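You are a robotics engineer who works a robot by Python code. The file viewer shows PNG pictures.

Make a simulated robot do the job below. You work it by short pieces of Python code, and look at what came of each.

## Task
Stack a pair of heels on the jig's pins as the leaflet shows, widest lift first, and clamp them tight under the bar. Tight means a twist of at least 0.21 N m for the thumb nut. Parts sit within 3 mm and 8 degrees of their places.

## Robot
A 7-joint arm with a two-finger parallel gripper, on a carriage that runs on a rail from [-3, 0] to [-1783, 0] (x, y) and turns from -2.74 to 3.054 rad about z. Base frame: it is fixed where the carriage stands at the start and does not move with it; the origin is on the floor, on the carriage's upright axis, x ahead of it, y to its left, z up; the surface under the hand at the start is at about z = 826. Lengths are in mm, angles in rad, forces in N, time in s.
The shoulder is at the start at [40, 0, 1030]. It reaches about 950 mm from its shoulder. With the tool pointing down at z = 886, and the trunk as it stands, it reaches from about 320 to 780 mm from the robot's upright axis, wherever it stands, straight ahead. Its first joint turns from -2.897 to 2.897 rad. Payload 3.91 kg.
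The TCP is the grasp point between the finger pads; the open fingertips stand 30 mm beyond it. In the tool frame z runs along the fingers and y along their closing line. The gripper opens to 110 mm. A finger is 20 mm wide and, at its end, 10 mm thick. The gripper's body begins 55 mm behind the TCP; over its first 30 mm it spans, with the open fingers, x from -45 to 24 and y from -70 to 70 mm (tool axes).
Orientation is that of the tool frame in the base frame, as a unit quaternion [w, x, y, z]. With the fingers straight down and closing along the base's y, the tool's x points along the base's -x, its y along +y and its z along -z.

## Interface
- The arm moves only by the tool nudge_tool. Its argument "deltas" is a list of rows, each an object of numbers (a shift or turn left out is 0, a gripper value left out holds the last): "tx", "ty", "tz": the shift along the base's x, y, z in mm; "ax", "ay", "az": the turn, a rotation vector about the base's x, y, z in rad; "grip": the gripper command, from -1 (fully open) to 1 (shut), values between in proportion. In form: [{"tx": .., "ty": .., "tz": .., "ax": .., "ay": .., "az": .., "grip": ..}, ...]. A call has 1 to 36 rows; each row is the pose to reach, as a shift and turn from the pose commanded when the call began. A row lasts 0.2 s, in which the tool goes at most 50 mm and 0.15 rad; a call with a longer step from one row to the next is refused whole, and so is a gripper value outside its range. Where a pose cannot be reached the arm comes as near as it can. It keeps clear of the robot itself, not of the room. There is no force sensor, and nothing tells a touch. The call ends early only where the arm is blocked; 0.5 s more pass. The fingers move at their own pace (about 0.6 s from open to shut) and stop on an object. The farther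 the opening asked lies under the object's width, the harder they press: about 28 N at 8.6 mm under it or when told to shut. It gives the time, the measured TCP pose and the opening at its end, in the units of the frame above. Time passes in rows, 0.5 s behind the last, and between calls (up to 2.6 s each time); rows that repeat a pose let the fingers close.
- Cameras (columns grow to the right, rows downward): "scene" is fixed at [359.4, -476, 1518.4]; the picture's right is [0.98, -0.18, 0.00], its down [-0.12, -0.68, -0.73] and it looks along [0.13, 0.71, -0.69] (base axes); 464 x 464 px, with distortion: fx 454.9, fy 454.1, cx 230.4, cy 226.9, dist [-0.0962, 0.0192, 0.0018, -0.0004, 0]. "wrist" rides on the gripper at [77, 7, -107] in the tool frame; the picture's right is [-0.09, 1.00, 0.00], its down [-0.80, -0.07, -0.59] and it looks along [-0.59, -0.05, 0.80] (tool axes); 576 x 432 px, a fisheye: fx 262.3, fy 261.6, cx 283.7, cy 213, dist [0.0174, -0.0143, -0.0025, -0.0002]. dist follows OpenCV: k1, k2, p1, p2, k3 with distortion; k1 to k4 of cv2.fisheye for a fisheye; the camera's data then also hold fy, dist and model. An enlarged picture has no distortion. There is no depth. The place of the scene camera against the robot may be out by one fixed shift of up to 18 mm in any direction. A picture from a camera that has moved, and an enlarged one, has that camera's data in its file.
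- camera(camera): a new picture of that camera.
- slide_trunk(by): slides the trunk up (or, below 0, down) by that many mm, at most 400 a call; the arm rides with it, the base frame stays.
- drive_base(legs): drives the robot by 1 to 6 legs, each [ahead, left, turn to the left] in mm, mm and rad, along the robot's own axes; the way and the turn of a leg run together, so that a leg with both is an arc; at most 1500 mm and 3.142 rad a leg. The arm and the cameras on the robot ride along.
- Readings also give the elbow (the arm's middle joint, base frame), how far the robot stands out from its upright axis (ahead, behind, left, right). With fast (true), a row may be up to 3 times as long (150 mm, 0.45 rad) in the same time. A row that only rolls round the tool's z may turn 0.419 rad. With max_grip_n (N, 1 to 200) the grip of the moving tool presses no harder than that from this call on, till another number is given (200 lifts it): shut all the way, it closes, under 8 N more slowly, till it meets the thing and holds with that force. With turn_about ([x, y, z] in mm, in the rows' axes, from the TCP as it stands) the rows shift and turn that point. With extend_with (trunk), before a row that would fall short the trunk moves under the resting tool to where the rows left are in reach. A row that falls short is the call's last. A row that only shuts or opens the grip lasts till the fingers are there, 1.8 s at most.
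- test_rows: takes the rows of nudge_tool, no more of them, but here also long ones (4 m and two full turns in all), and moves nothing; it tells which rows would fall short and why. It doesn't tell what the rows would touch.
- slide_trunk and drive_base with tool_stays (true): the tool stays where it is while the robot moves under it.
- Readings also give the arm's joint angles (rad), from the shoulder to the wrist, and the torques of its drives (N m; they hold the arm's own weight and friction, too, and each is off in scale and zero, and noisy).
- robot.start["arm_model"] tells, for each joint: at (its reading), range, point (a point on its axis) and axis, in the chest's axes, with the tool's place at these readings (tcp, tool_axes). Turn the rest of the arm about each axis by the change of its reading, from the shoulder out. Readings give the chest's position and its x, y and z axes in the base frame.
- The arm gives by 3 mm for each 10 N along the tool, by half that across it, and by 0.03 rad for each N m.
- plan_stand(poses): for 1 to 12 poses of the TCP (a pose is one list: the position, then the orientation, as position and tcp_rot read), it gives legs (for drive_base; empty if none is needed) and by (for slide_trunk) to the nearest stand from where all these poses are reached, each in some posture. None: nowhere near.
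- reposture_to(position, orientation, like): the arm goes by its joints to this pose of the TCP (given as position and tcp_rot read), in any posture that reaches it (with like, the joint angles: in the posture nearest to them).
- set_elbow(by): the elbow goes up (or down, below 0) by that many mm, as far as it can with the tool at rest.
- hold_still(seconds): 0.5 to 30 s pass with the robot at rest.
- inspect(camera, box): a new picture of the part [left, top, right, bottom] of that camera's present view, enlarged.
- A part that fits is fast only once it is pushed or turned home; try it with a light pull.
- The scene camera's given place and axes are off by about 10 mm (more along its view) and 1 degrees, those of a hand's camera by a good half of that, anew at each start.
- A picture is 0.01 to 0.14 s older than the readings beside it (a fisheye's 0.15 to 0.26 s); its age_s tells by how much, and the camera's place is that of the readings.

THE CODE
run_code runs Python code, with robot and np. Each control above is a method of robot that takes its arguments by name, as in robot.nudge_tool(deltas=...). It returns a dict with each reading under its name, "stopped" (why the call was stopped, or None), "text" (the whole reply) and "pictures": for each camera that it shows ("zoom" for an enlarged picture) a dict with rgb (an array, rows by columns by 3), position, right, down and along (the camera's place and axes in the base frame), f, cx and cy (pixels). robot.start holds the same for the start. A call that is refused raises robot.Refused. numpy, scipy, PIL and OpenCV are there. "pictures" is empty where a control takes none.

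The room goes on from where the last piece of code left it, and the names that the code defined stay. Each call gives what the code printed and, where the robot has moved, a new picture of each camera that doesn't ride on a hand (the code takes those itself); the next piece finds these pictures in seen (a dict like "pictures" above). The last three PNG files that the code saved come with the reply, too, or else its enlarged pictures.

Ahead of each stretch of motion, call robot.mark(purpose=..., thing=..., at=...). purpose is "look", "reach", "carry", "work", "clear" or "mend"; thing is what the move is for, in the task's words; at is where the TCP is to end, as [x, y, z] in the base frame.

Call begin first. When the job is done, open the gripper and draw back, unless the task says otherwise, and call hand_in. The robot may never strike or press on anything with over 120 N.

Request:
begin()

```text
The code runs in /workdir/runs/start0.
t: 0.0
position: [426.9, 132.5, 1141.7]
tcp_rot: [0.0, 0.001, 1.0, 0.0]
opening: 109.9
joint angles: [-0.318, 0.037, 0.014, 1.808, 0.0, 1.297, 0.332]
joint torques: [0.31, -10.13, 0.9, -9.32, 0.0, 0.09, 0.07]
elbow: [87.0, 19.1, 1405.9]
trunk travel left (down, up): [-475.0, 115.0]
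robot x, y, heading: [-0.8, 0.8, 0.006]
stands out: [476.0, 1993.0, 248.0, 209.0]
chest position: [0.2, 0.4, 1029.8]
chest axes: [[1.0, 0.0, 0.0], [0.0, 1.0, 0.0], [0.0, 0.0, 1.0]]
at 0 s; pictures: scene
```

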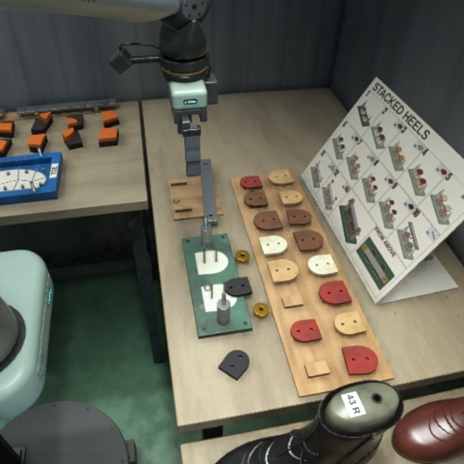

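```python
from PIL import Image
import cv2
print({k:v for k,v in robot.start.items() if k not in('pictures','text')})
def save(p,name,scale=1):
    im=Image.fromarray(p['rgb'])
    if scale!=1: im=im.resize((int(im.width*scale),int(im.height*scale)),Image.LANCZOS)
    im.save(name)
def info(p): return {k:v for k,v in p.items() if k!='rgb'}
r=robot.inspect(camera='scene',box=[295,70,464,310]); z=r['pictures']['zoom']; print(z['rgb'].shape,info(z)); save(z,'a.png')
r=robot.inspect(camera='scene',box=[150,150,310,390]); z=r['pictures']['zoom']; save(z,'b.png')
r=robot.camera(camera='wrist'); w=r['pictures']['wrist']; print(info(w)); save(w,'c.png',2)
```

```text
{'stopped': None, 't': 0.0, 'position': [426.9, 132.5, 1141.7], 'tcp_rot': [0.0, 0.001, 1.0, 0.0], 'opening': 109.9, 'joint angles': [-0.318, 0.037, 0.014, 1.808, 0.0, 1.297, 0.332], 'joint torques': [0.31, -10.13, 0.9, -9.32, 0.0, 0.09, 0.07], 'elbow': [87.0, 19.1, 1405.9], 'trunk travel left (down, up)': [-475.0, 115.0], 'robot x, y, heading': [-0.8, 0.8, 0.006], 'stands out': [476.0, 1993.0, 248.0, 209.0], 'chest position': [0.2, 0.4, 1029.8], 'chest axes': [[1.0, 0.0, 0.0], [0.0, 1.0, 0.0], [0.0, 0.0, 1.0]], 'arm_model': {'at': [-0.31748, 0.03683, 0.01449, 1.80729, -0.00052, 1.29765, 0.33196], 'range': [[-2.86234, 2.86234], [-1.46608, 2.05949], [-2.56563, 2.56563], [0.03491, 2.56563], [-2.86234, 2.86234], [-2.00713, 2.00713], [-3.00197, 3.00197]], 'point': [[40.0, 0.0, -160.0], [40.0, 0.0, 0.0], [44.0, 1.3, 113.9], [89.0, 16.7, 378.4], [203.5, 56.1, 383.7], [426.4, 133.0, 317.6], [426.4, 132.9, 247.6]], 'axis': [[0.0, 0.0, -1.0], [-0.3121, 0.9501, 0.0], [0.035, 0.0115, 0.9993], [-0.3258, 0.9454, 0.0005], [0.9103, 0.3138, -0.2699], [-0.3259, 0.9454, -0.0001], [-0.0001, -0.0001, -1.0]], 'slides': [False, False, False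, False, False, False, False], 'tcp': [426.3, 132.9, 112.6], 'tool_axes': [[-1.0, -0.0001, 0.0001], [-0.0001, 1.0, -0.0001], [-0.0001, -0.0001, -1.0]]}}
(464, 464, 3) {'position': array([ 359.4, -476. , 1518.4]), 'right': array([ 0.984 , -0.1781,  0.    ]), 'down': array([-0.1225, -0.6769, -0.7258]), 'along': array([ 0.1293,  0.7142, -0.6879]), 'f': 847.1, 'cx': -4.7, 'cy': 305.0, 'age_s': 0.03}
{'position': array([ 348.3,  139.6, 1249.2]), 'right': array([ 8.780e-02,  9.961e-01, -9.000e-04]), 'down': array([ 0.8016, -0.0702,  0.5937]), 'along': array([ 0.5913, -0.0529, -0.8047]), 'f': 262.3, 'cx': 283.7, 'cy': 213.0, 'fy': 261.6, 'dist': array([ 0.0174, -0.0143, -0.0025, -0.0002]), 'model': 'fisheye', 'age_s': 0.225}
at 0 s; pictures: a.png, b.png, c.png
```

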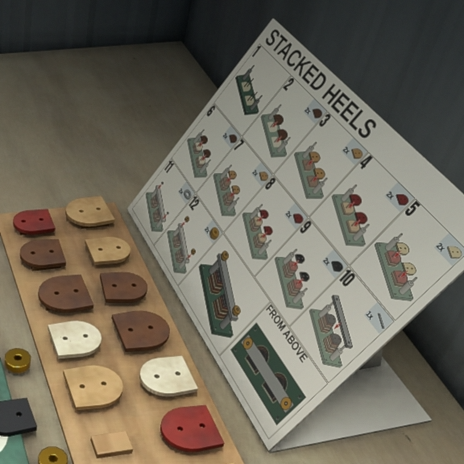

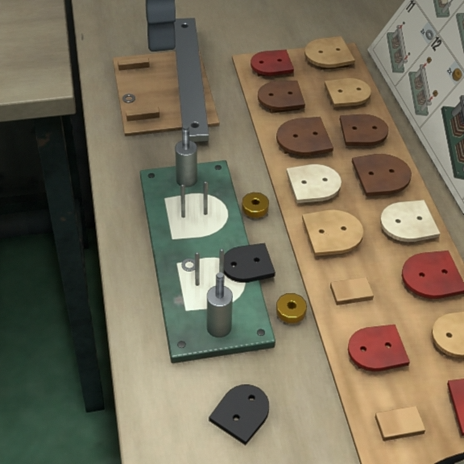

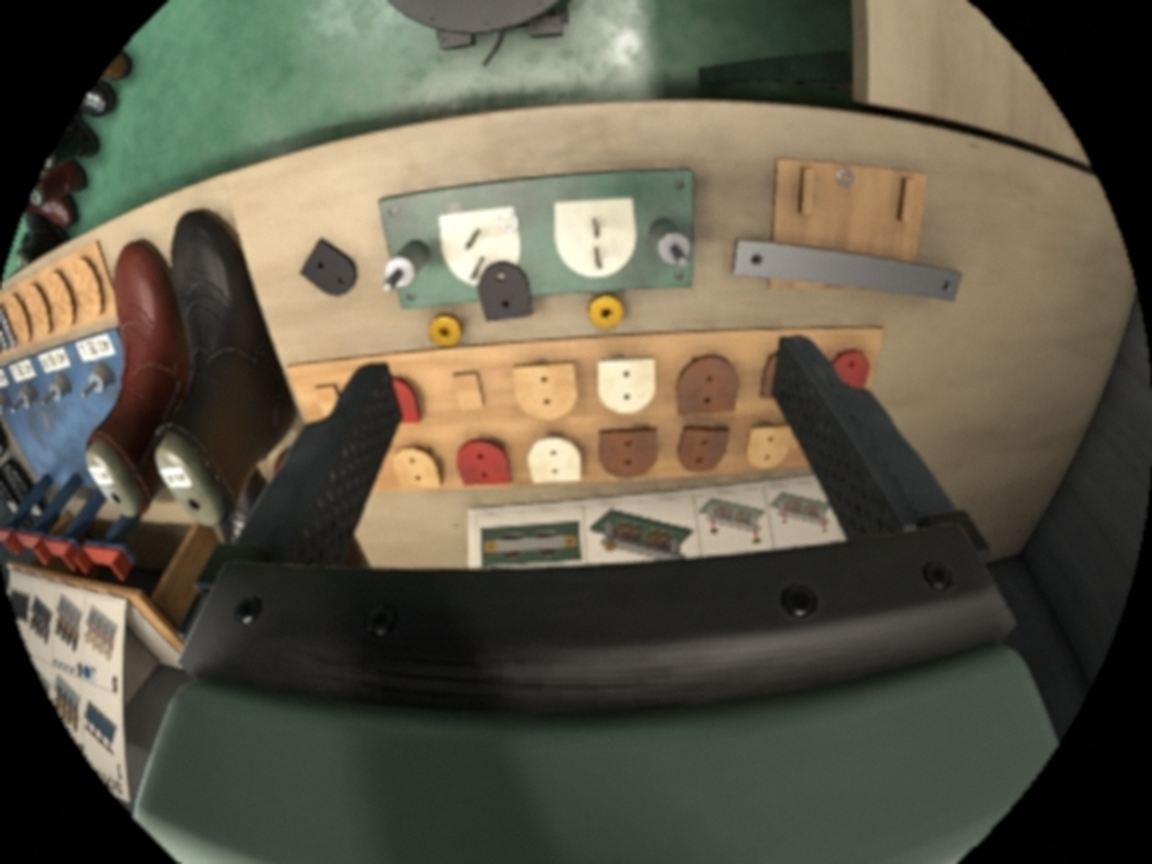

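```python
def zoom(cam,box,name=None,scale=2):
    r=robot.inspect(camera=cam,box=[int(round(b)) for b in box]); z=r['pictures']['zoom']
    if name: save(z,name,scale)
    return z
z=zoom('scene',[335,85,412,162],'a.png',2)
z=zoom('scene',[387,140,464,217],'b.png',2)
z=zoom('scene',[300,130,377,207],'c.png',2)
```

```text
at 0 s; pictures: a.png, b.png, c.png
```

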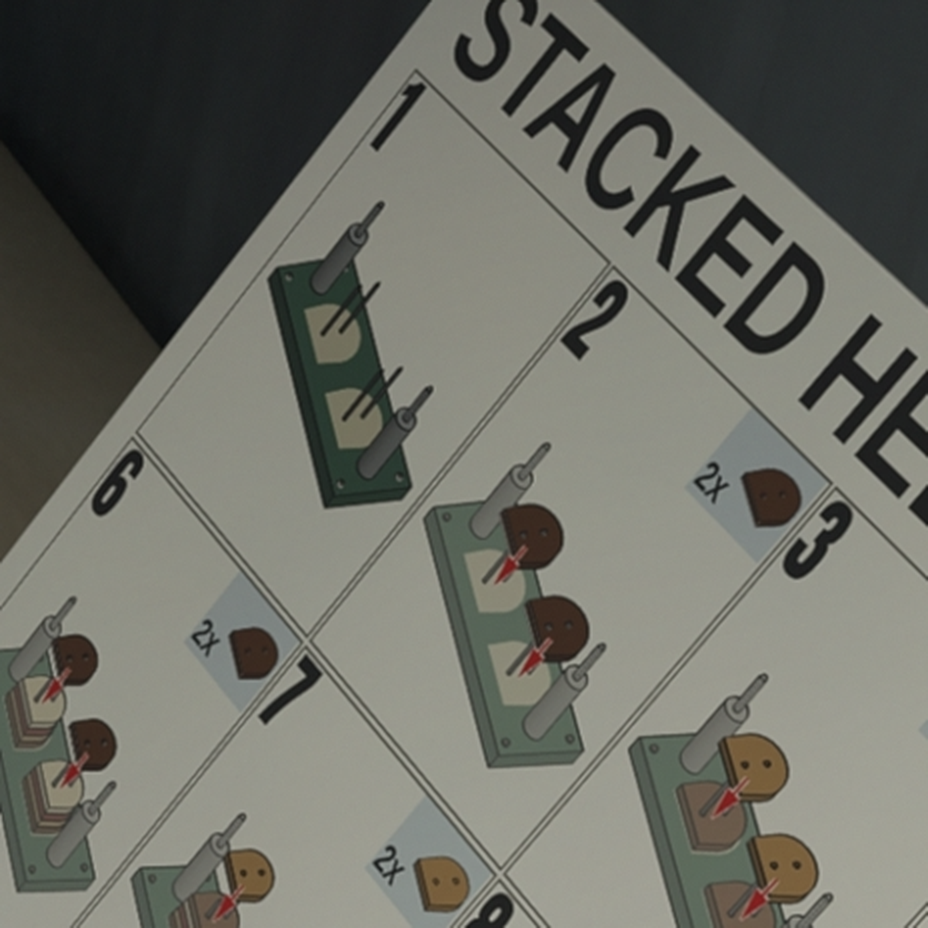

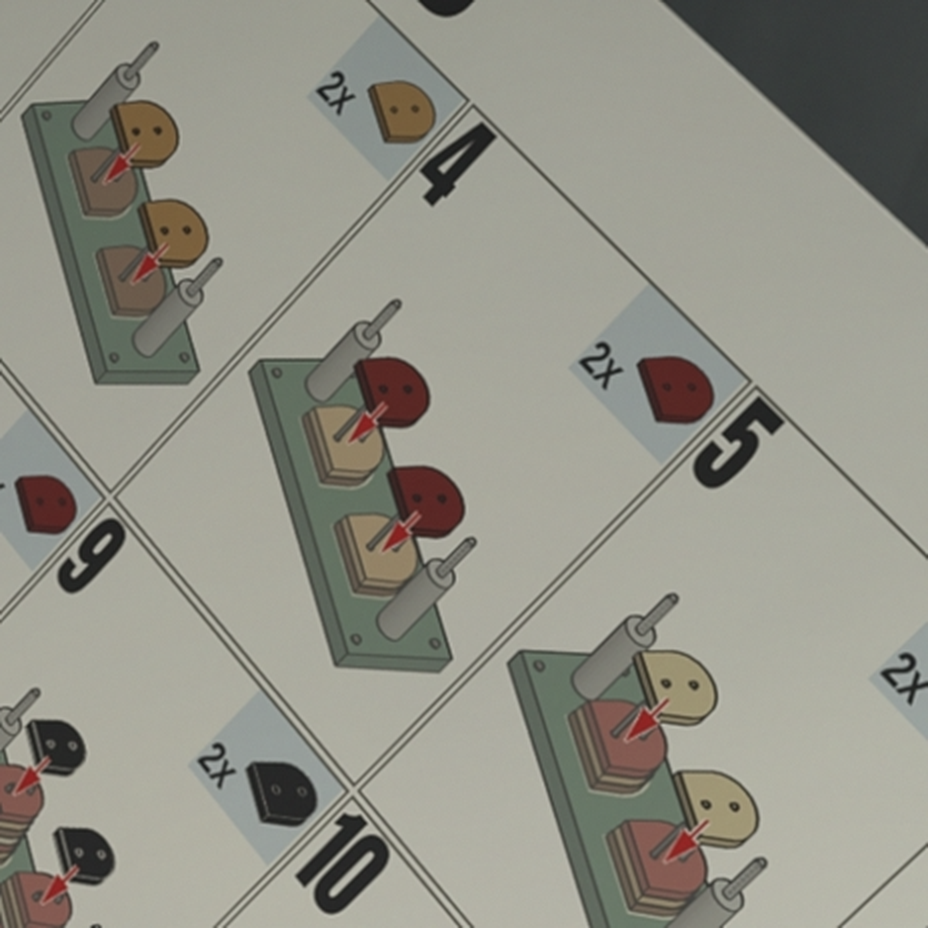

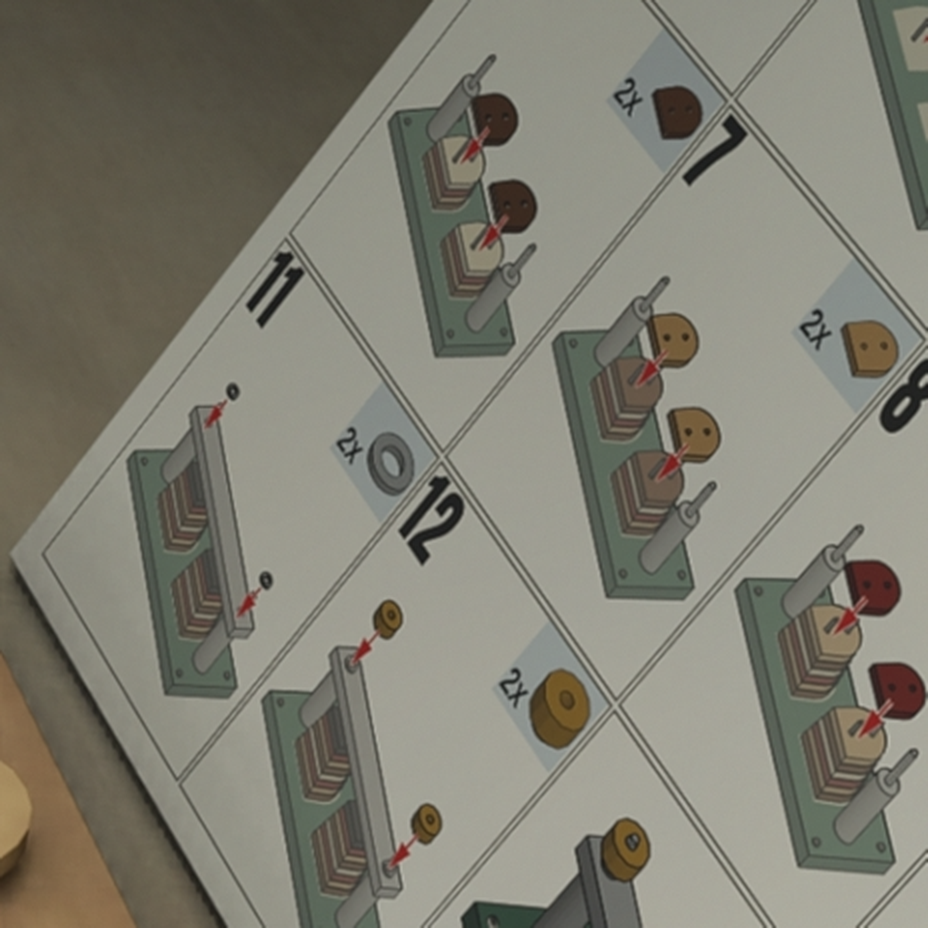

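```python
z=zoom('scene',[355,165,432,242],'a.png',2)
z=zoom('scene',[310,175,387,252],'b.png',2)
z=zoom('scene',[345,215,435,305],'c.png',2)
```

```text
at 0 s; pictures: a.png, b.png, c.png
```

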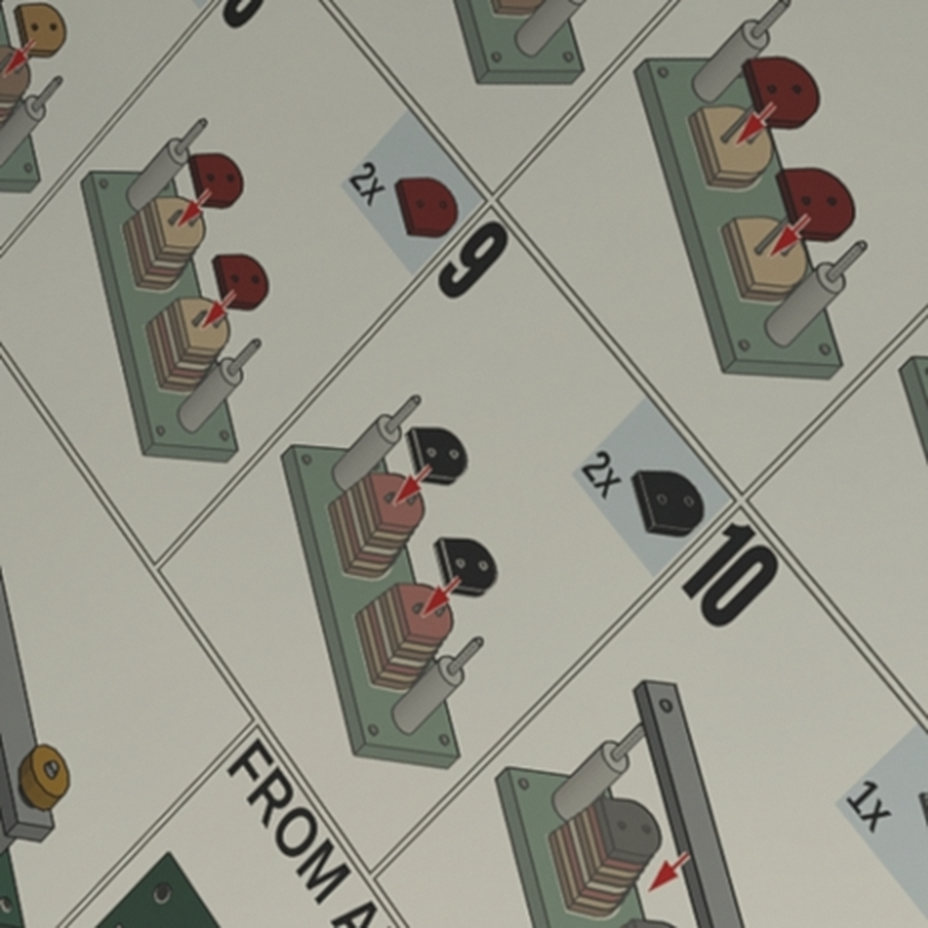

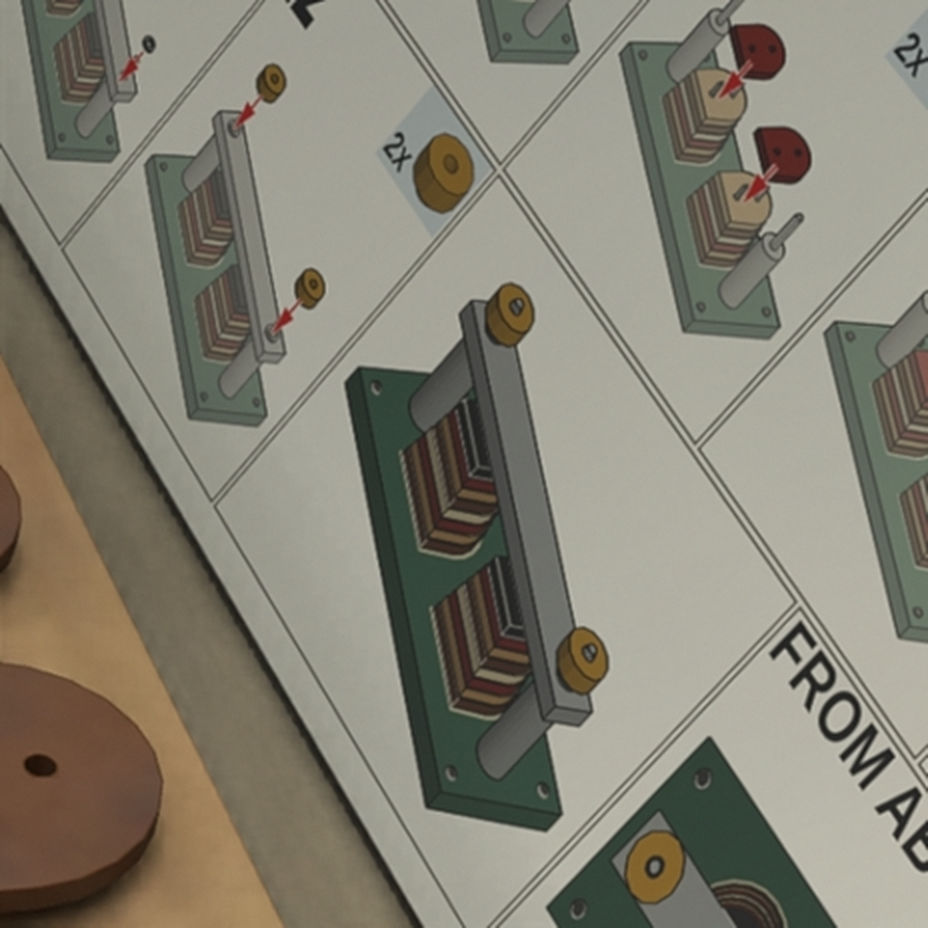

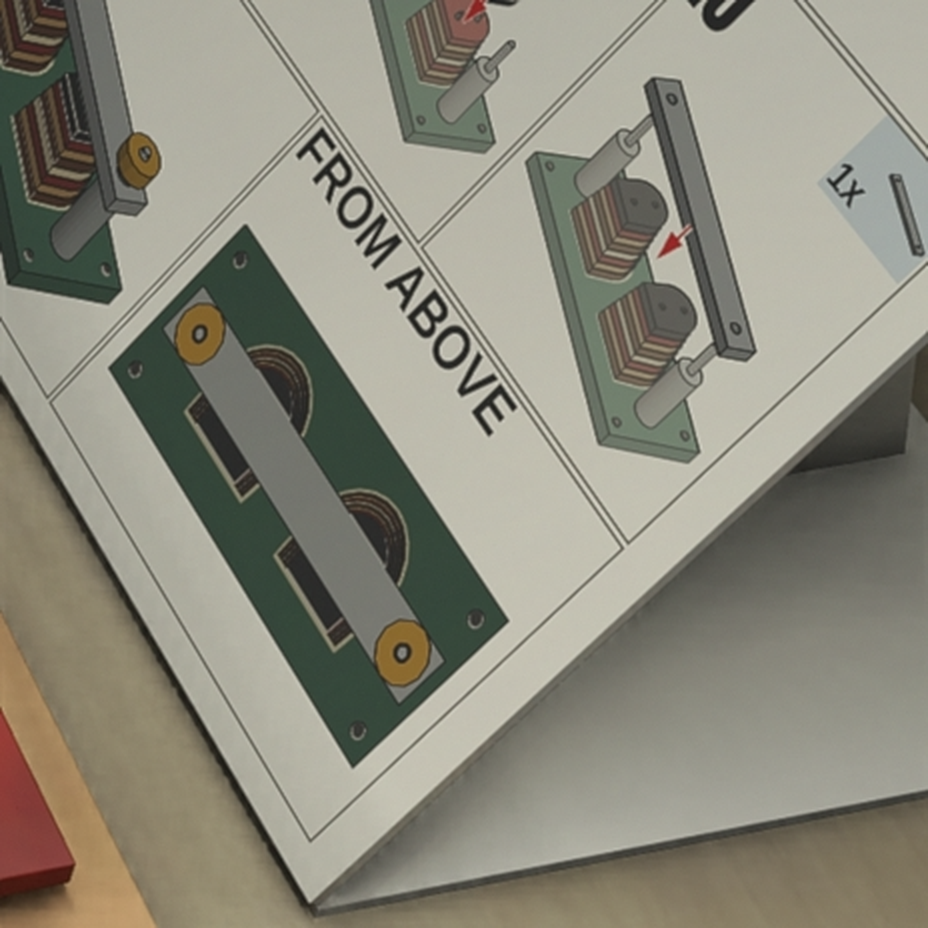

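```python
z=zoom('scene',[180,265,280,365],'a.png',2)
z=zoom('scene',[175,205,265,295],'b.png',2)
z=zoom('scene',[155,150,235,230],'c.png',2)
```

```text
at 0 s; pictures: a.png, b.png, c.png
```

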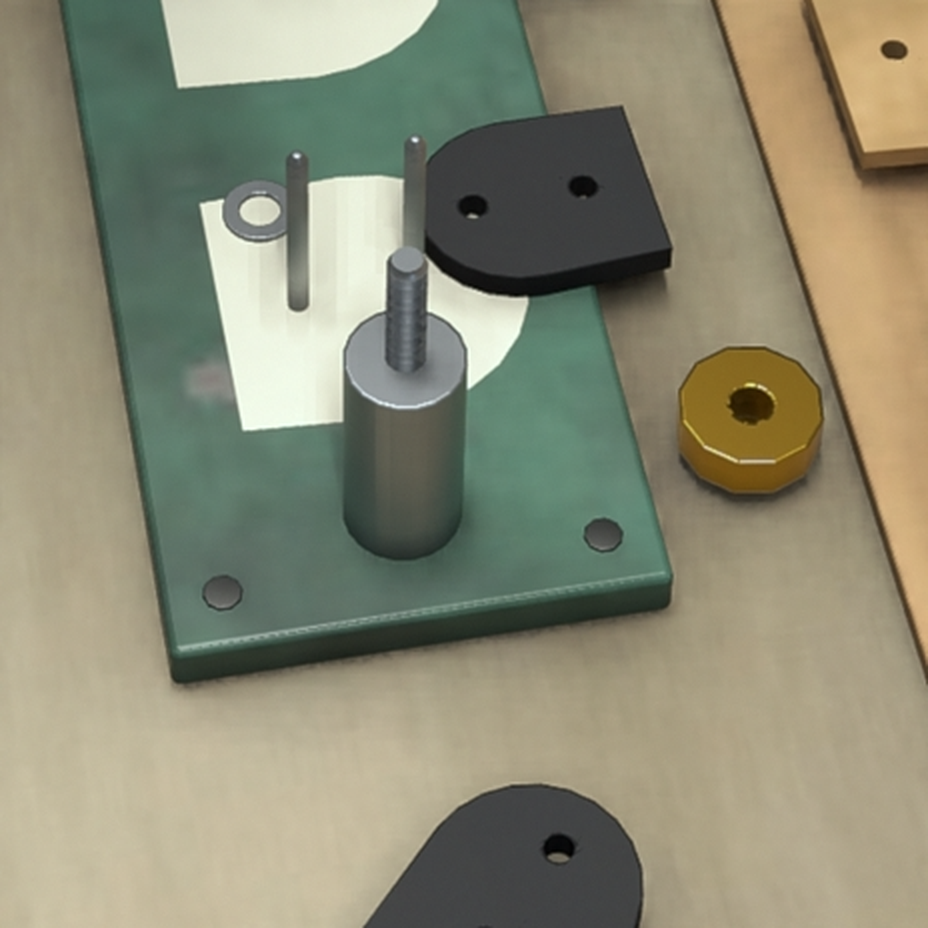

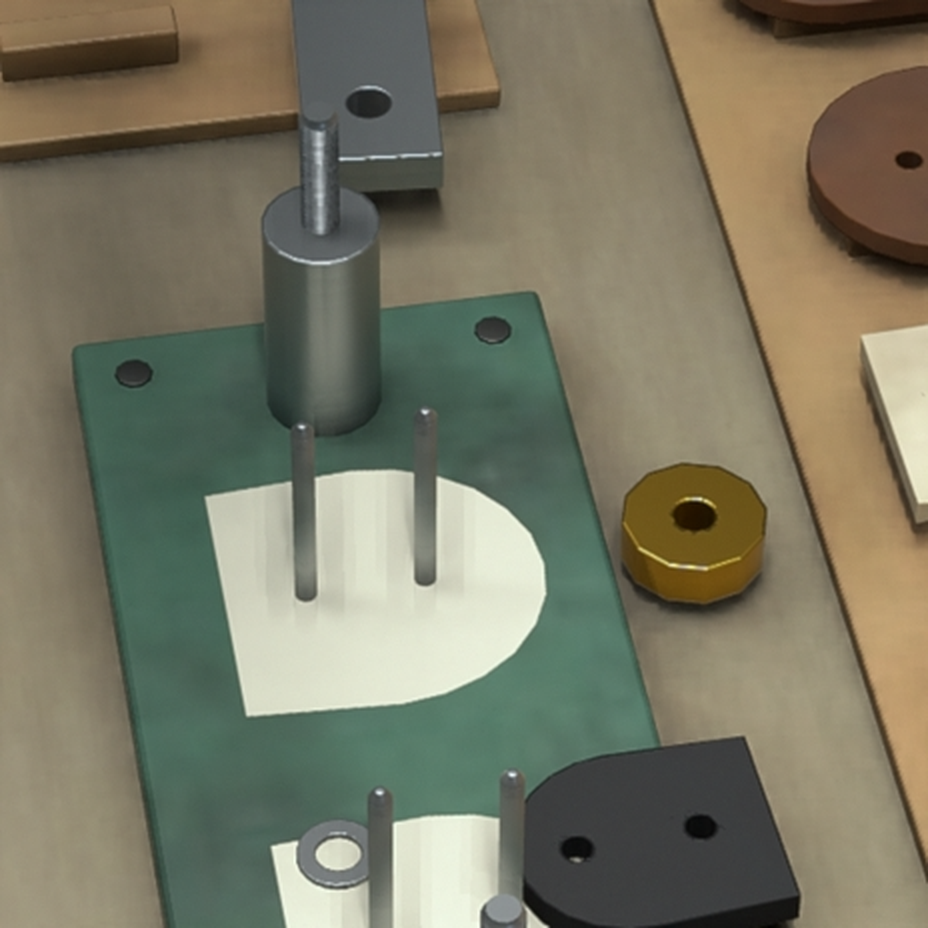

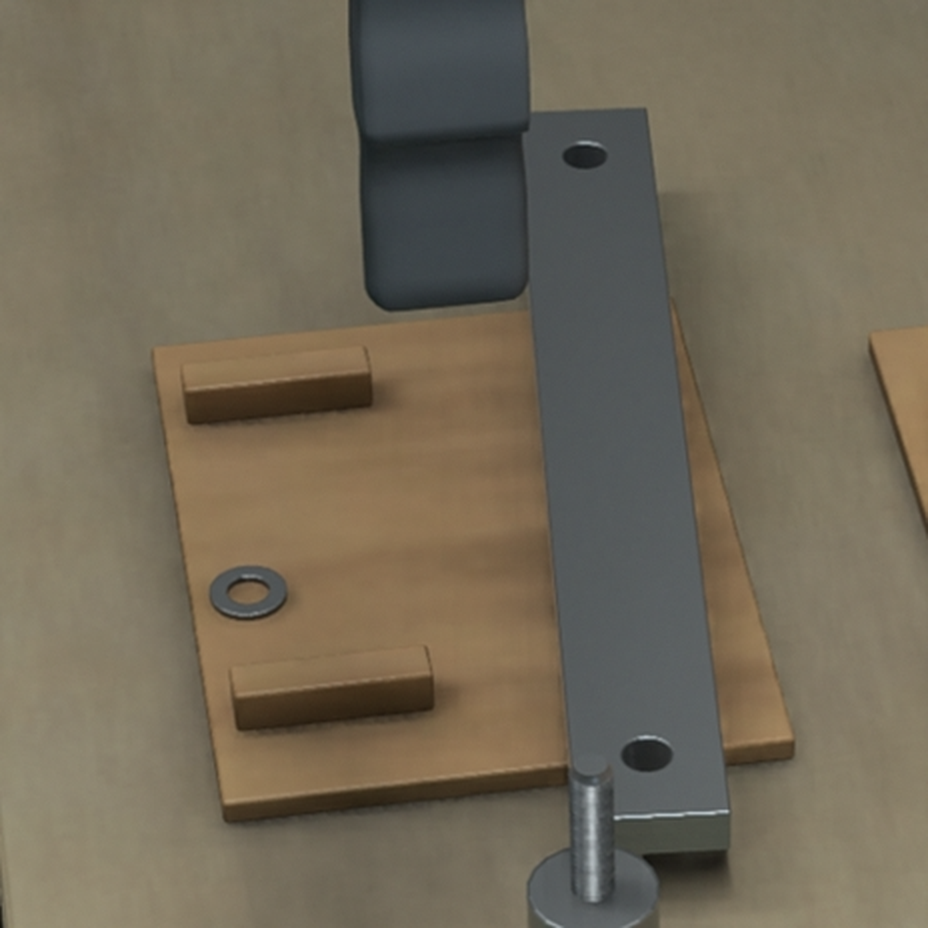

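```python
z=zoom('scene',[228,162,328,262],'a.png',2)
z=zoom('scene',[255,225,355,325],'b.png',2)
z=zoom('scene',[280,295,390,405],'c.png',2)
```

```text
at 0 s; pictures: a.png, b.png, c.png
```

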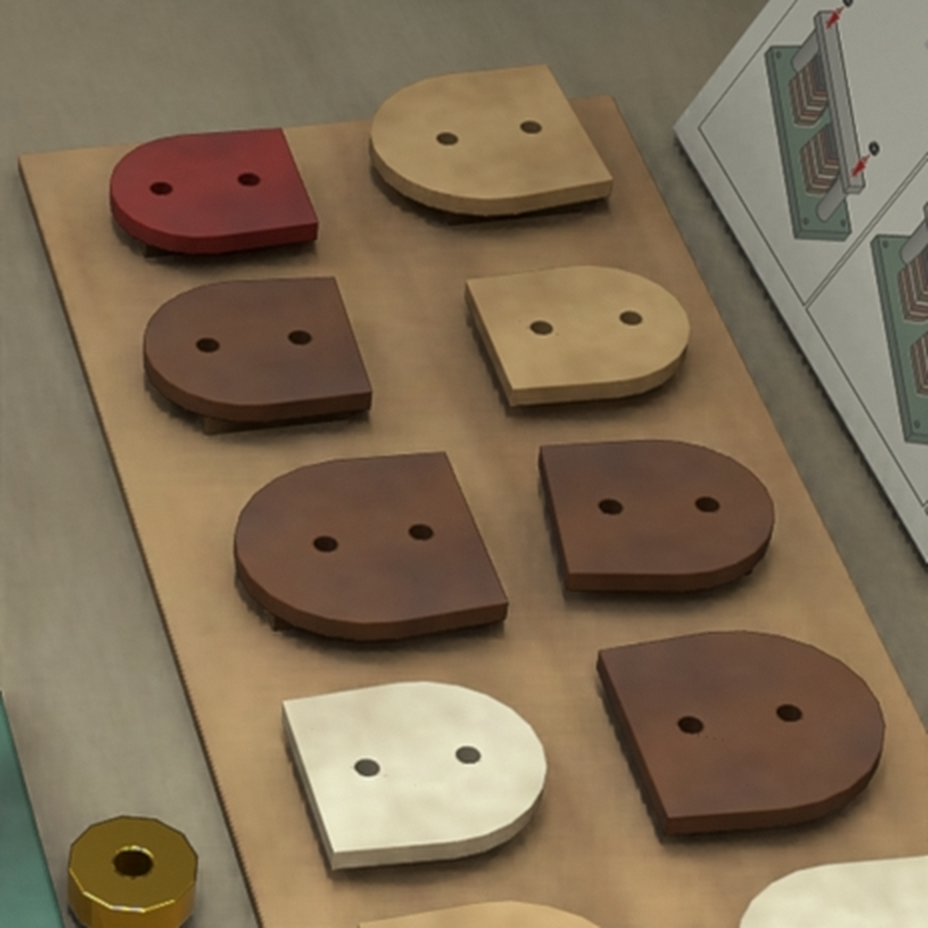

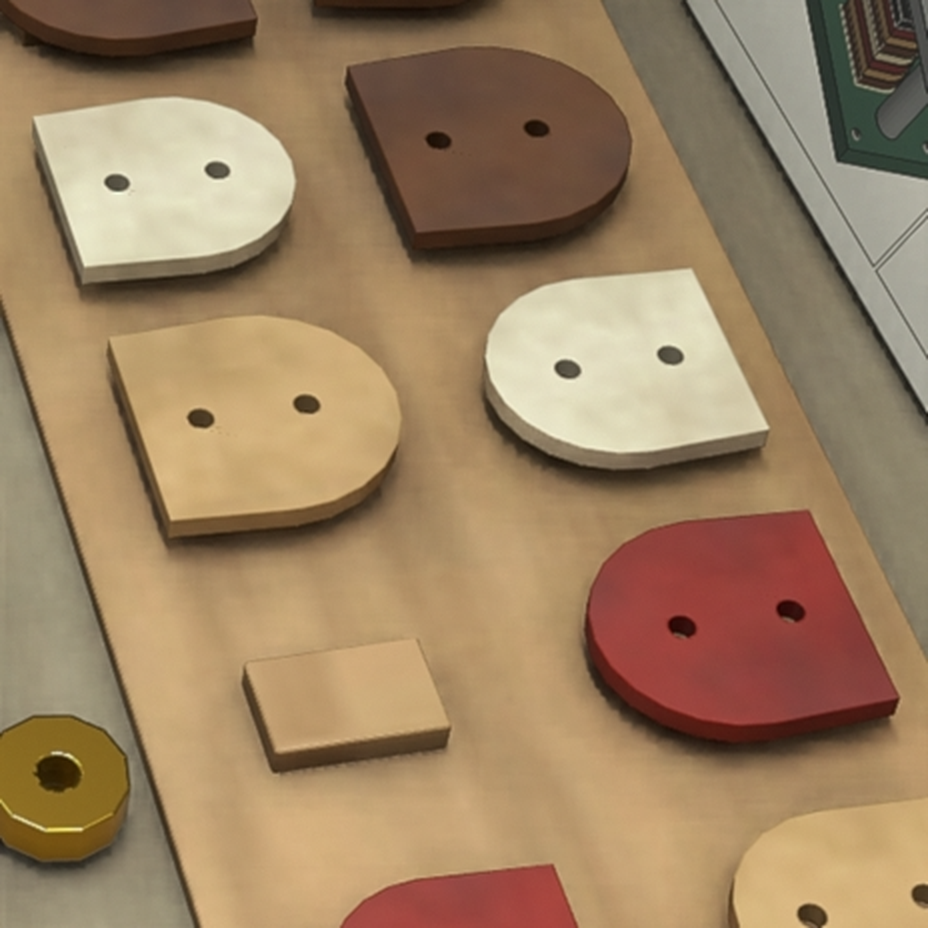

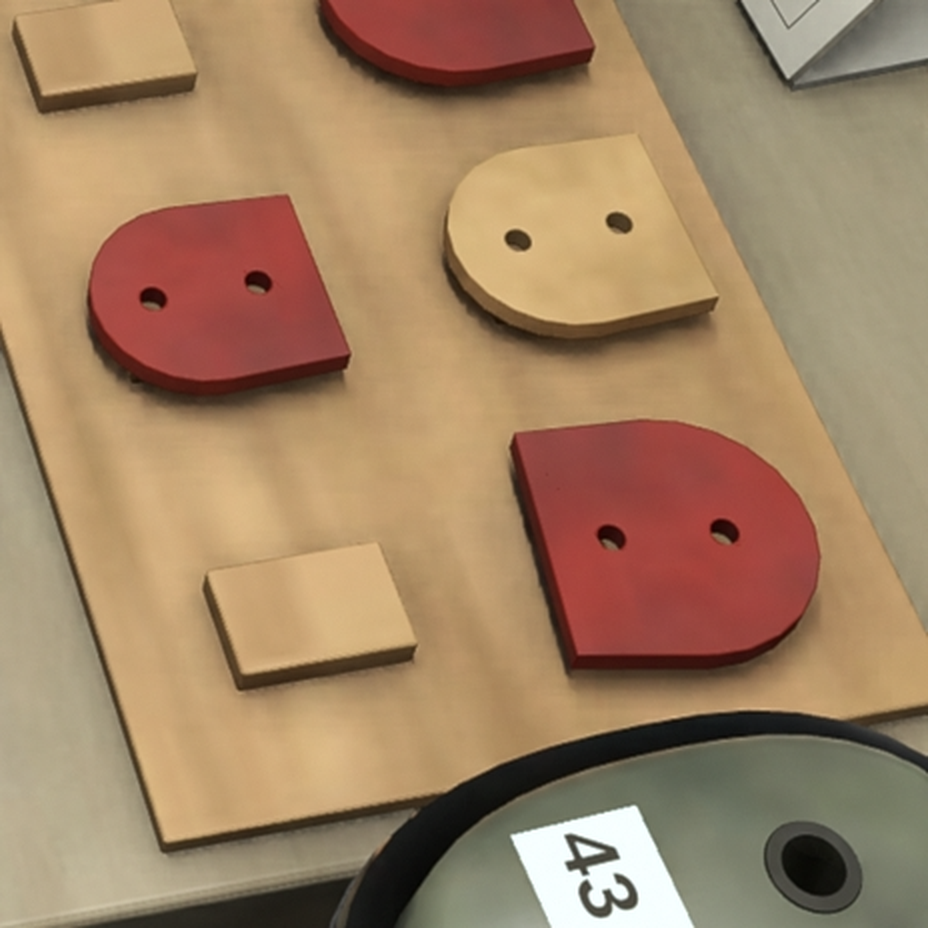

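```python
z=zoom('wrist',[180,70,360,190],'a.png',2); print(z['rgb'].shape,info(z))
z=zoom('wrist',[200,85,296,157],'b.png',2); print(z['rgb'].shape,info(z))
z=zoom('wrist',[240,165,400,250],'c.png',2); print(z['rgb'].shape,info(z))
import os; print(os.listdir('.'))
```

```text
(576, 576, 3) {'position': array([ 348.3,  139.6, 1249.2]), 'right': array([ 8.780e-02,  9.961e-01, -9.000e-04]), 'down': array([ 0.8016, -0.0702,  0.5937]), 'along': array([ 0.5913, -0.0529, -0.8047]), 'f': 721.6, 'cx': 335.8, 'cy': 552.0, 'age_s': 0.225}
(576, 576, 3) {'position': array([ 348.3,  139.6, 1249.2]), 'right': array([ 8.780e-02,  9.961e-01, -9.000e-04]), 'down': array([ 0.8016, -0.0702,  0.5937]), 'along': array([ 0.5913, -0.0529, -0.8047]), 'f': 1404.7, 'cx': 504.7, 'cy': 827.2, 'age_s': 0.225}
(576, 576, 3) {'position': array([ 348.3,  139.6, 1249.2]), 'right': array([ 8.780e-02,  9.961e-01, -9.000e-04]), 'down': array([ 0.8016, -0.0702,  0.5937]), 'along': array([ 0.5913, -0.0529, -0.8047]), 'f': 887.8, 'cx': 150.6, 'cy': 308.3, 'age_s': 0.225}
['now.json', '.link', '.new', 'a.png', '.mark', 'c.png', '.shown', 'printed.txt', 'pics', 'b.png']
at 0 s; pictures: a.png, b.png, c.png
```

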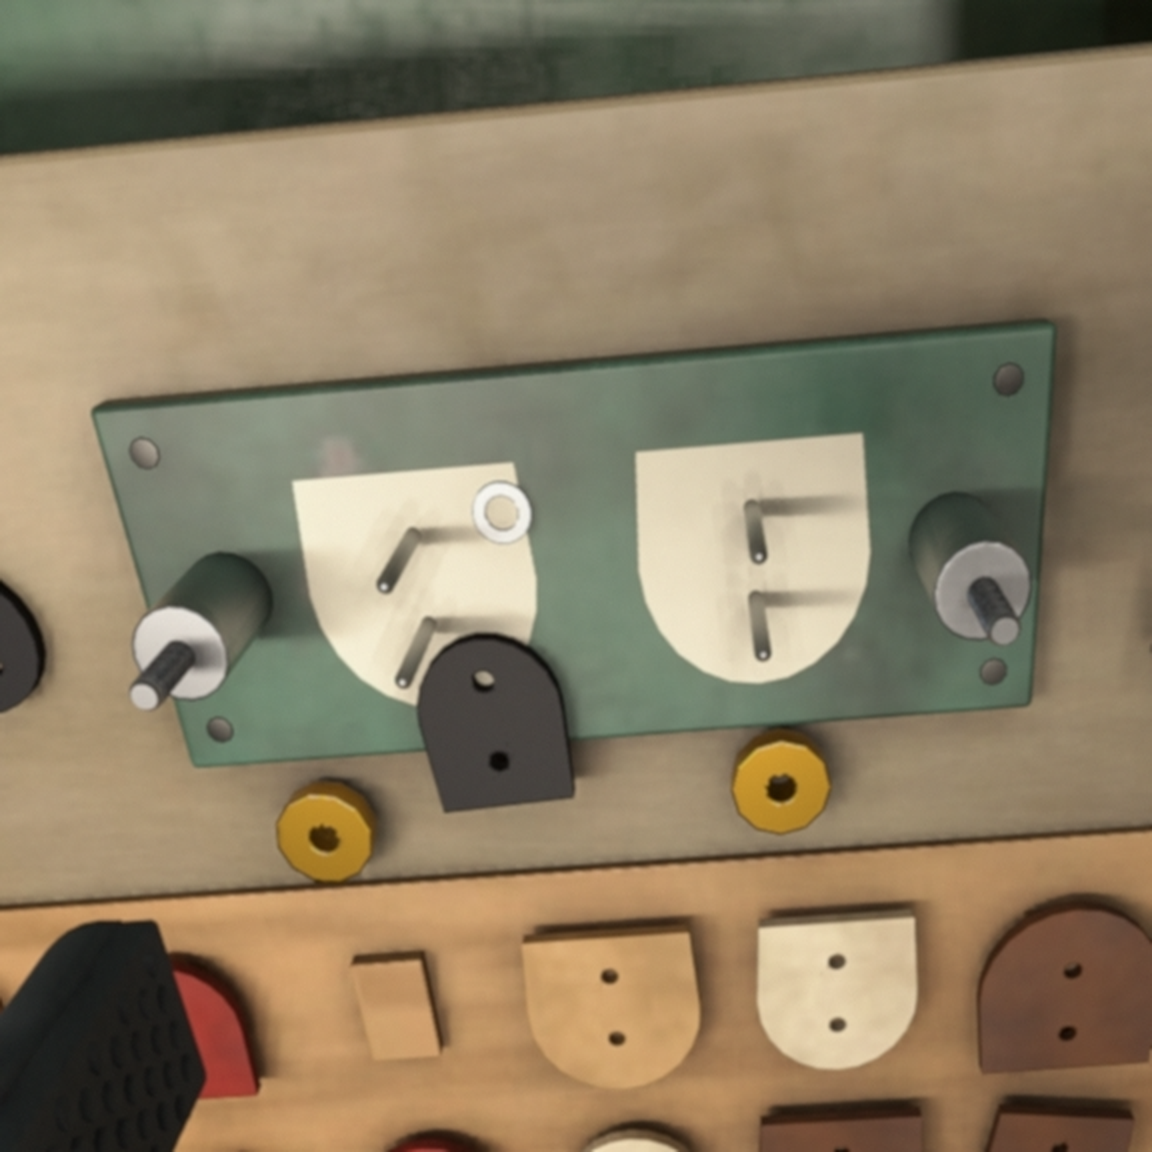

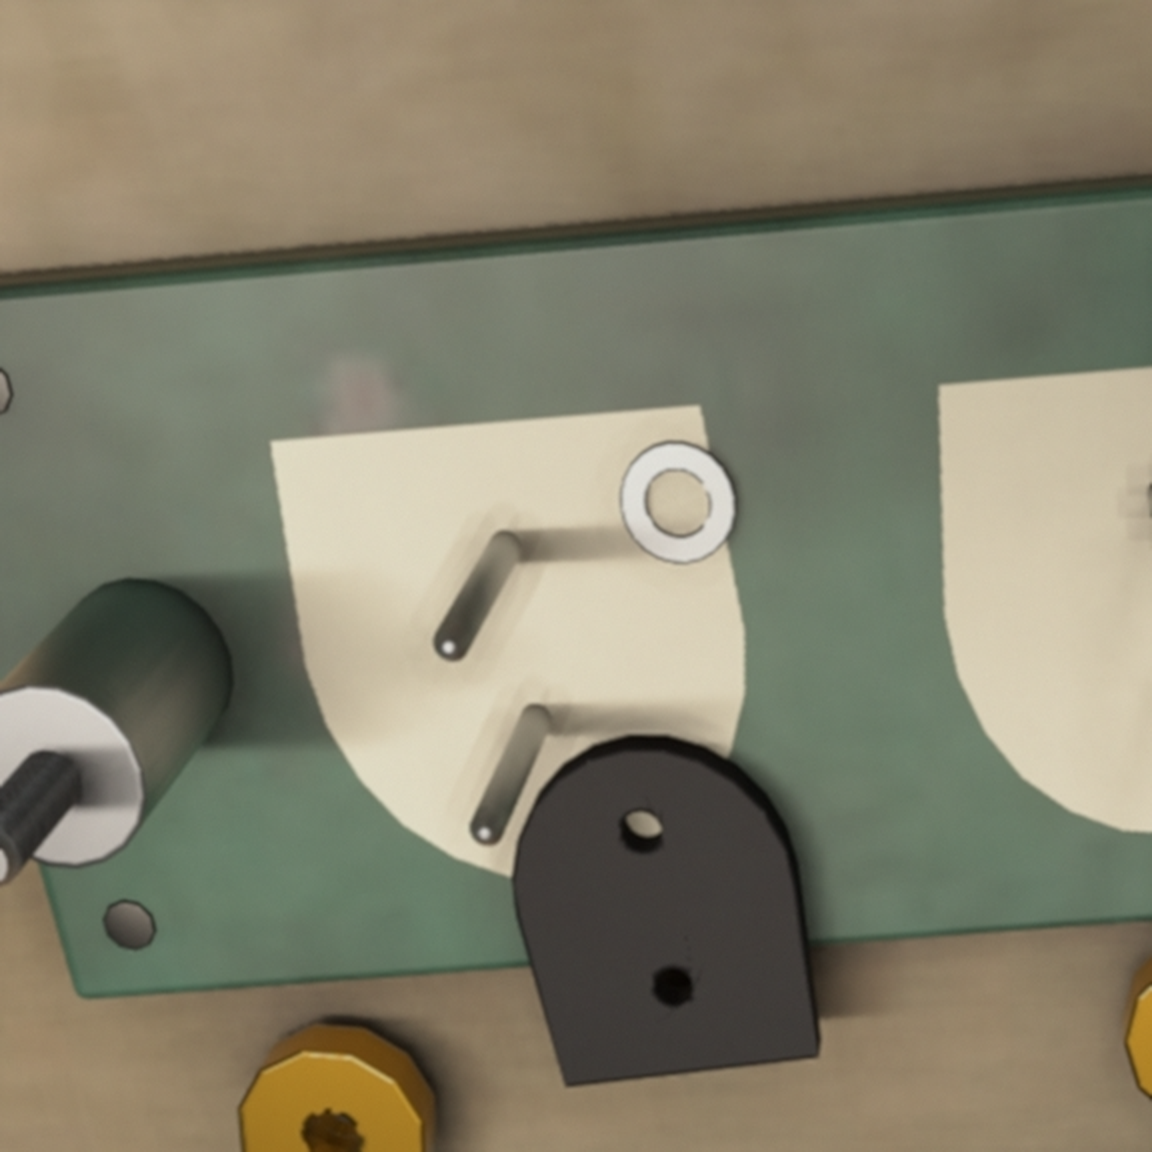

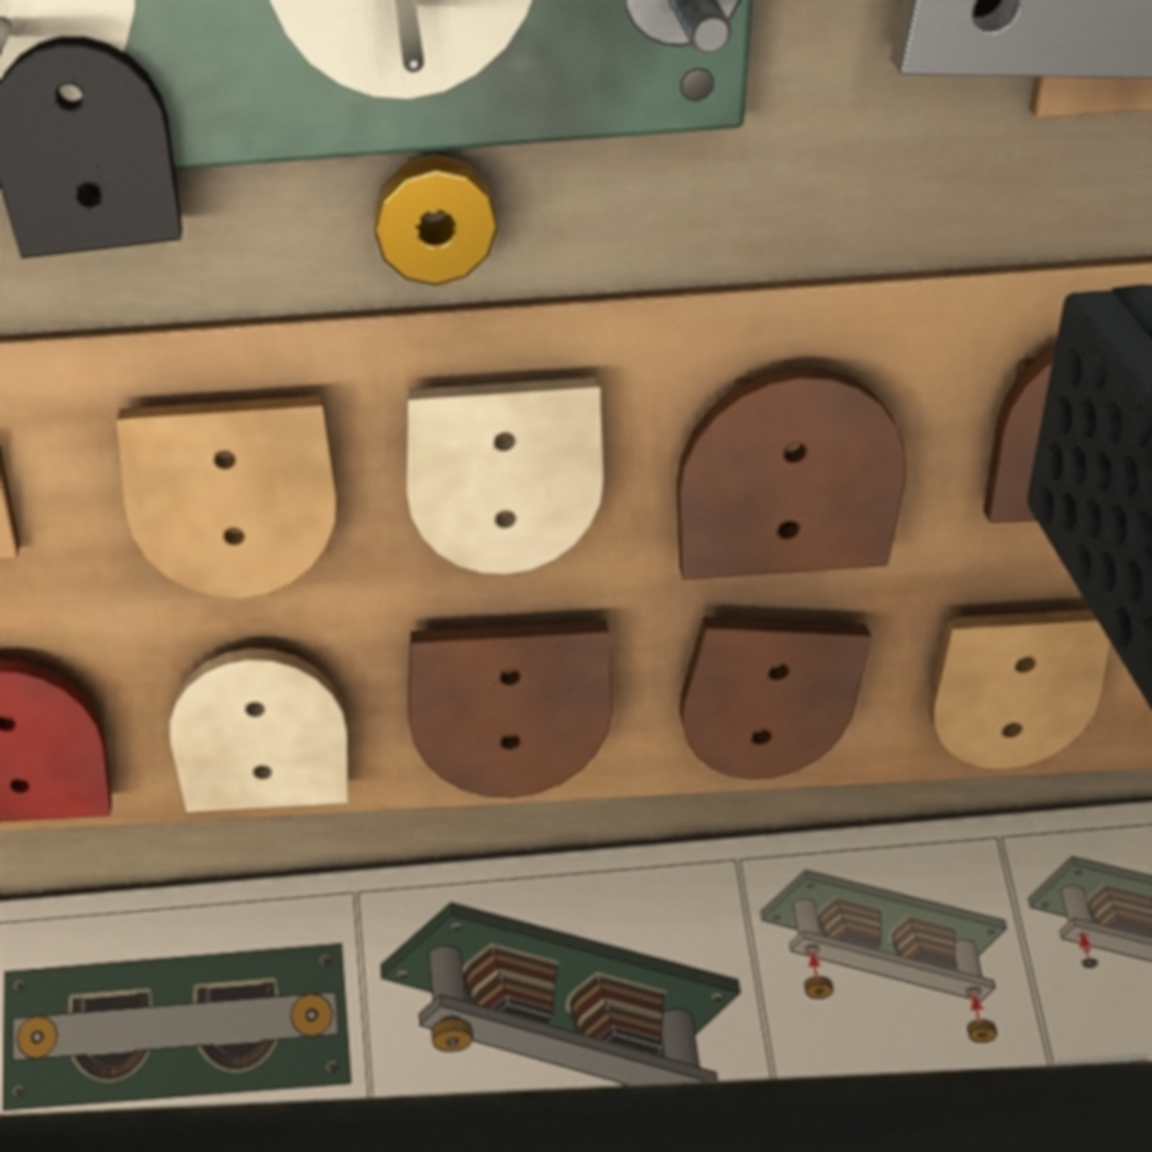

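```python
from scipy.spatial.transform import Rotation as Rot
from scipy.optimize import least_squares
import pickle
np.set_printoptions(precision=2,suppress=True,linewidth=160)
def q2R(q): return Rot.from_quat([q[1],q[2],q[3],q[0]]).as_matrix()
def Rc(p): return np.array([p['right'],p['down'],p['along']]).T
Z={}
def zz(key,cam,box,name=None,scale=2):
    r=robot.inspect(camera=cam,box=[int(round(b)) for b in box]); z=dict(r['pictures']['zoom']); z['cam']=cam
    z['read']={k:v for k,v in r.items() if k not in('pictures','text')}
    Z[key]=z
    if name: save(z,name,scale)
    return z
zz('sA','scene',[180,265,280,365]);zz('sB','scene',[175,205,265,295]);zz('sC','scene',[155,150,235,230])
zz('sD','scene',[228,162,328,262]);zz('sE','scene',[255,225,355,325]);zz('sF','scene',[280,295,390,405])
zz('wa','wrist',[180,70,360,190]);zz('wb','wrist',[200,85,296,157]);zz('wc','wrist',[240,165,400,250])
print(Z['wa']['read'])
def nrm(key,u,v,scale=2):
    z=Z[key]; u=(u+.5)/scale-.5; v=(v+.5)/scale-.5
    return np.array([(u-z['cx'])/z['f'],(v-z['cy'])/z['f']])
man={
'padN_n':[('sA',243,431),('wa',292,482)],'padN_f':[('sA',201,203),('wa',513,463)],
'padF_n':[('sB',247,716),('wa',636,453)],'padF_f':[('sB',206,497),('wa',863,433)],
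'N1t':[('sA',297,160),('wa',385,586)],'N2t':[('sA',415,144),('wa',403,682)],
'F1t':[('sB',302,431),('wa',759,556)],'F2t':[('sB',426,416),('wa',763,654)],
'N1b':[('sA',298,304),('wa',413,536)],'F1b':[('sB',306,593),('wa',752,508)],'F2b':[('sB',425,578),('wa',756,599)],
'studN':[('sA',407,262),('wa',145,696)],'studF':[('sB',319,114),('wa',1004,629)],
'postN':[('sA',405,360),('wa',179,653)],'postF':[('sB',320,225),('wa',983,590)],
'sc1':[('sA',222,592),('wa',144,453)],'sc2':[('sA',603,535),('wa',220,729)],'sc3':[('sB',133,373),('wa',1008,379)],'sc4':[('sB',492,330),('wa',993,671)],
'washA':[('sA',259,210),('wa',501,512)],'kA1':[('sA',472,207),('wa',484,680)],'kA2':[('sA',583,186),('wa',499,761)],
'kAc1':[('sA',622,106),('wa',574,796)],'kAc2':[('sA',671,249),('wa',444,812)],
'nutN':[('sA',751,404),('wa',324,838)],'nutF':[('sB',694,514),('wa',781,787)],
't1a':[('sE',201,418),('wc',224,459)],'t1b':[('sE',306,404),('wc',233,536)],
'c1a':[('sE',117,182),('wc',504,441)],'c1b':[('sE',217,170),('wc',505,519)],
'b1a':[('sD',325,544),('wc',794,452)],'b1b':[('sD',420,532),('wc',788,529)],
'c2a':[('sE',567,368),('wc',255,709)],'c2b':[('sE',670,355),('wc',262,772)],
'b2a':[('sE',438,140),('wc',510,677)],'b2b':[('sE',537,128),('wc',510,742)],
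'b3a':[('sD',610,506),('wc',779,672)],'b3b':[('sD',707,504),('wc',761,737)],
't3a':[('sD',541,327),('wc',1025,664)],'t3b':[('sD',631,318),('wc',1011,730)],
}
def tri(rays):
    A=np.zeros((3,3));b=np.zeros(3)
    for o,d in rays:
        d=d/np.linalg.norm(d);M=np.eye(3)-np.outer(d,d);A+=M;b+=M@o
    X=np.linalg.solve(A,b)
    return X,[np.linalg.norm(np.cross(X-o,d/np.linalg.norm(d))) for o,d in rays]
for k,v in man.items():
    X,e=tri([(Z[a]['position'],Rc(Z[a])@np.r_[nrm(a,u,w),1]) for a,u,w in v]); print(k,X,np.round(e,1))
zz('wd','wrist',[350,60,500,170],'a.png');zz('we','wrist',[135,100,235,180],'b.png');zz('sG','scene',[200,325,280,405],'c.png')
```

```text
{'stopped': None, '2.75 times; it has an f, cx and cy of its own': ''}
padN_n [419.62  25.85 831.71] [16.1 16.1]
padN_f [419.56  86.03 831.55] [16.6 16.6]
padF_n [419.44 119.04 831.48] [17.2 17.2]
padF_f [419.26 179.24 831.23] [17.8 17.8]
N1t [435.92  55.57 879.06] [16. 16.]
N2t [459.59  55.33 880.66] [16.3 16.3]
F1t [435.52 148.26 879.77] [17.1 17.1]
F2t [459.1  147.47 881.76] [17.2 17.2]
N1b [435.59  55.7  832.62] [16.6 16.6]
F1b [435.28 148.63 833.02] [17.7 17.7]
F2b [458.9  147.85 835.11] [18. 18.]
studN [448.05   0.9  912.  ] [14.9 14.9]
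studF [446.78 201.07 914.74] [17.1 17.1]
postN [447.7    0.8  882.35] [15.2 15.2]
postF [446.67 201.66 884.24] [17.7 17.7]
sc1 [409.67 -11.77 831.67] [15.3 15.3]
sc2 [484.96 -11.58 835.04] [16.1 16.1]
sc3 [409.04 216.82 831.54] [18.2 18.2]
sc4 [483.07 212.66 839.63] [18.7 18.7]
washA [431.19  80.96 833.46] [16.7 16.7]
kA1 [474.18  69.5  841.14] [16.9 16.9]
kA2 [497.61  70.03 843.49] [17. 17.]
kAc1 [510.05  90.34 843.98] [17.2 17.2]
kAc2 [512.17  50.95 843.38] [17.1 17.1]
nutN [519.8   12.14 839.59] [16.5 16.5]
nutF [512.69 151.22 842.42] [17.8 17.8]
t1a [569.35  93.48 849.22] [17.6 17.6]
t1b [592.13  93.05 850.59] [17.8 17.8]
c1a [567.92 164.51 851.98] [18.3 18.3]
c1b [590.59 163.83 853.32] [18.4 18.4]
b1a [574.21 235.57 856.66] [18.9 18.9]
b1b [596.59 235.02 858.06] [18.9 18.9]
c2a [649.22  92.57 853.06] [17.9 17.9]
c2b [671.92  92.09 853.94] [18. 18.]
b2a [641.2  163.38 855.81] [18.4 18.4]
b2b [663.89 162.68 856.81] [18.4 18.4]
b3a [641.87 234.75 860.44] [18.8 18.8]
b3b [664.18 231.02 861.14] [18.7 18.7]
t3a [640.83 297.43 865.62] [18.9 18.9]
t3b [663.12 296.46 866.42] [18.9 18.9]
at 0 s; pictures: a.png, b.png, c.png
```

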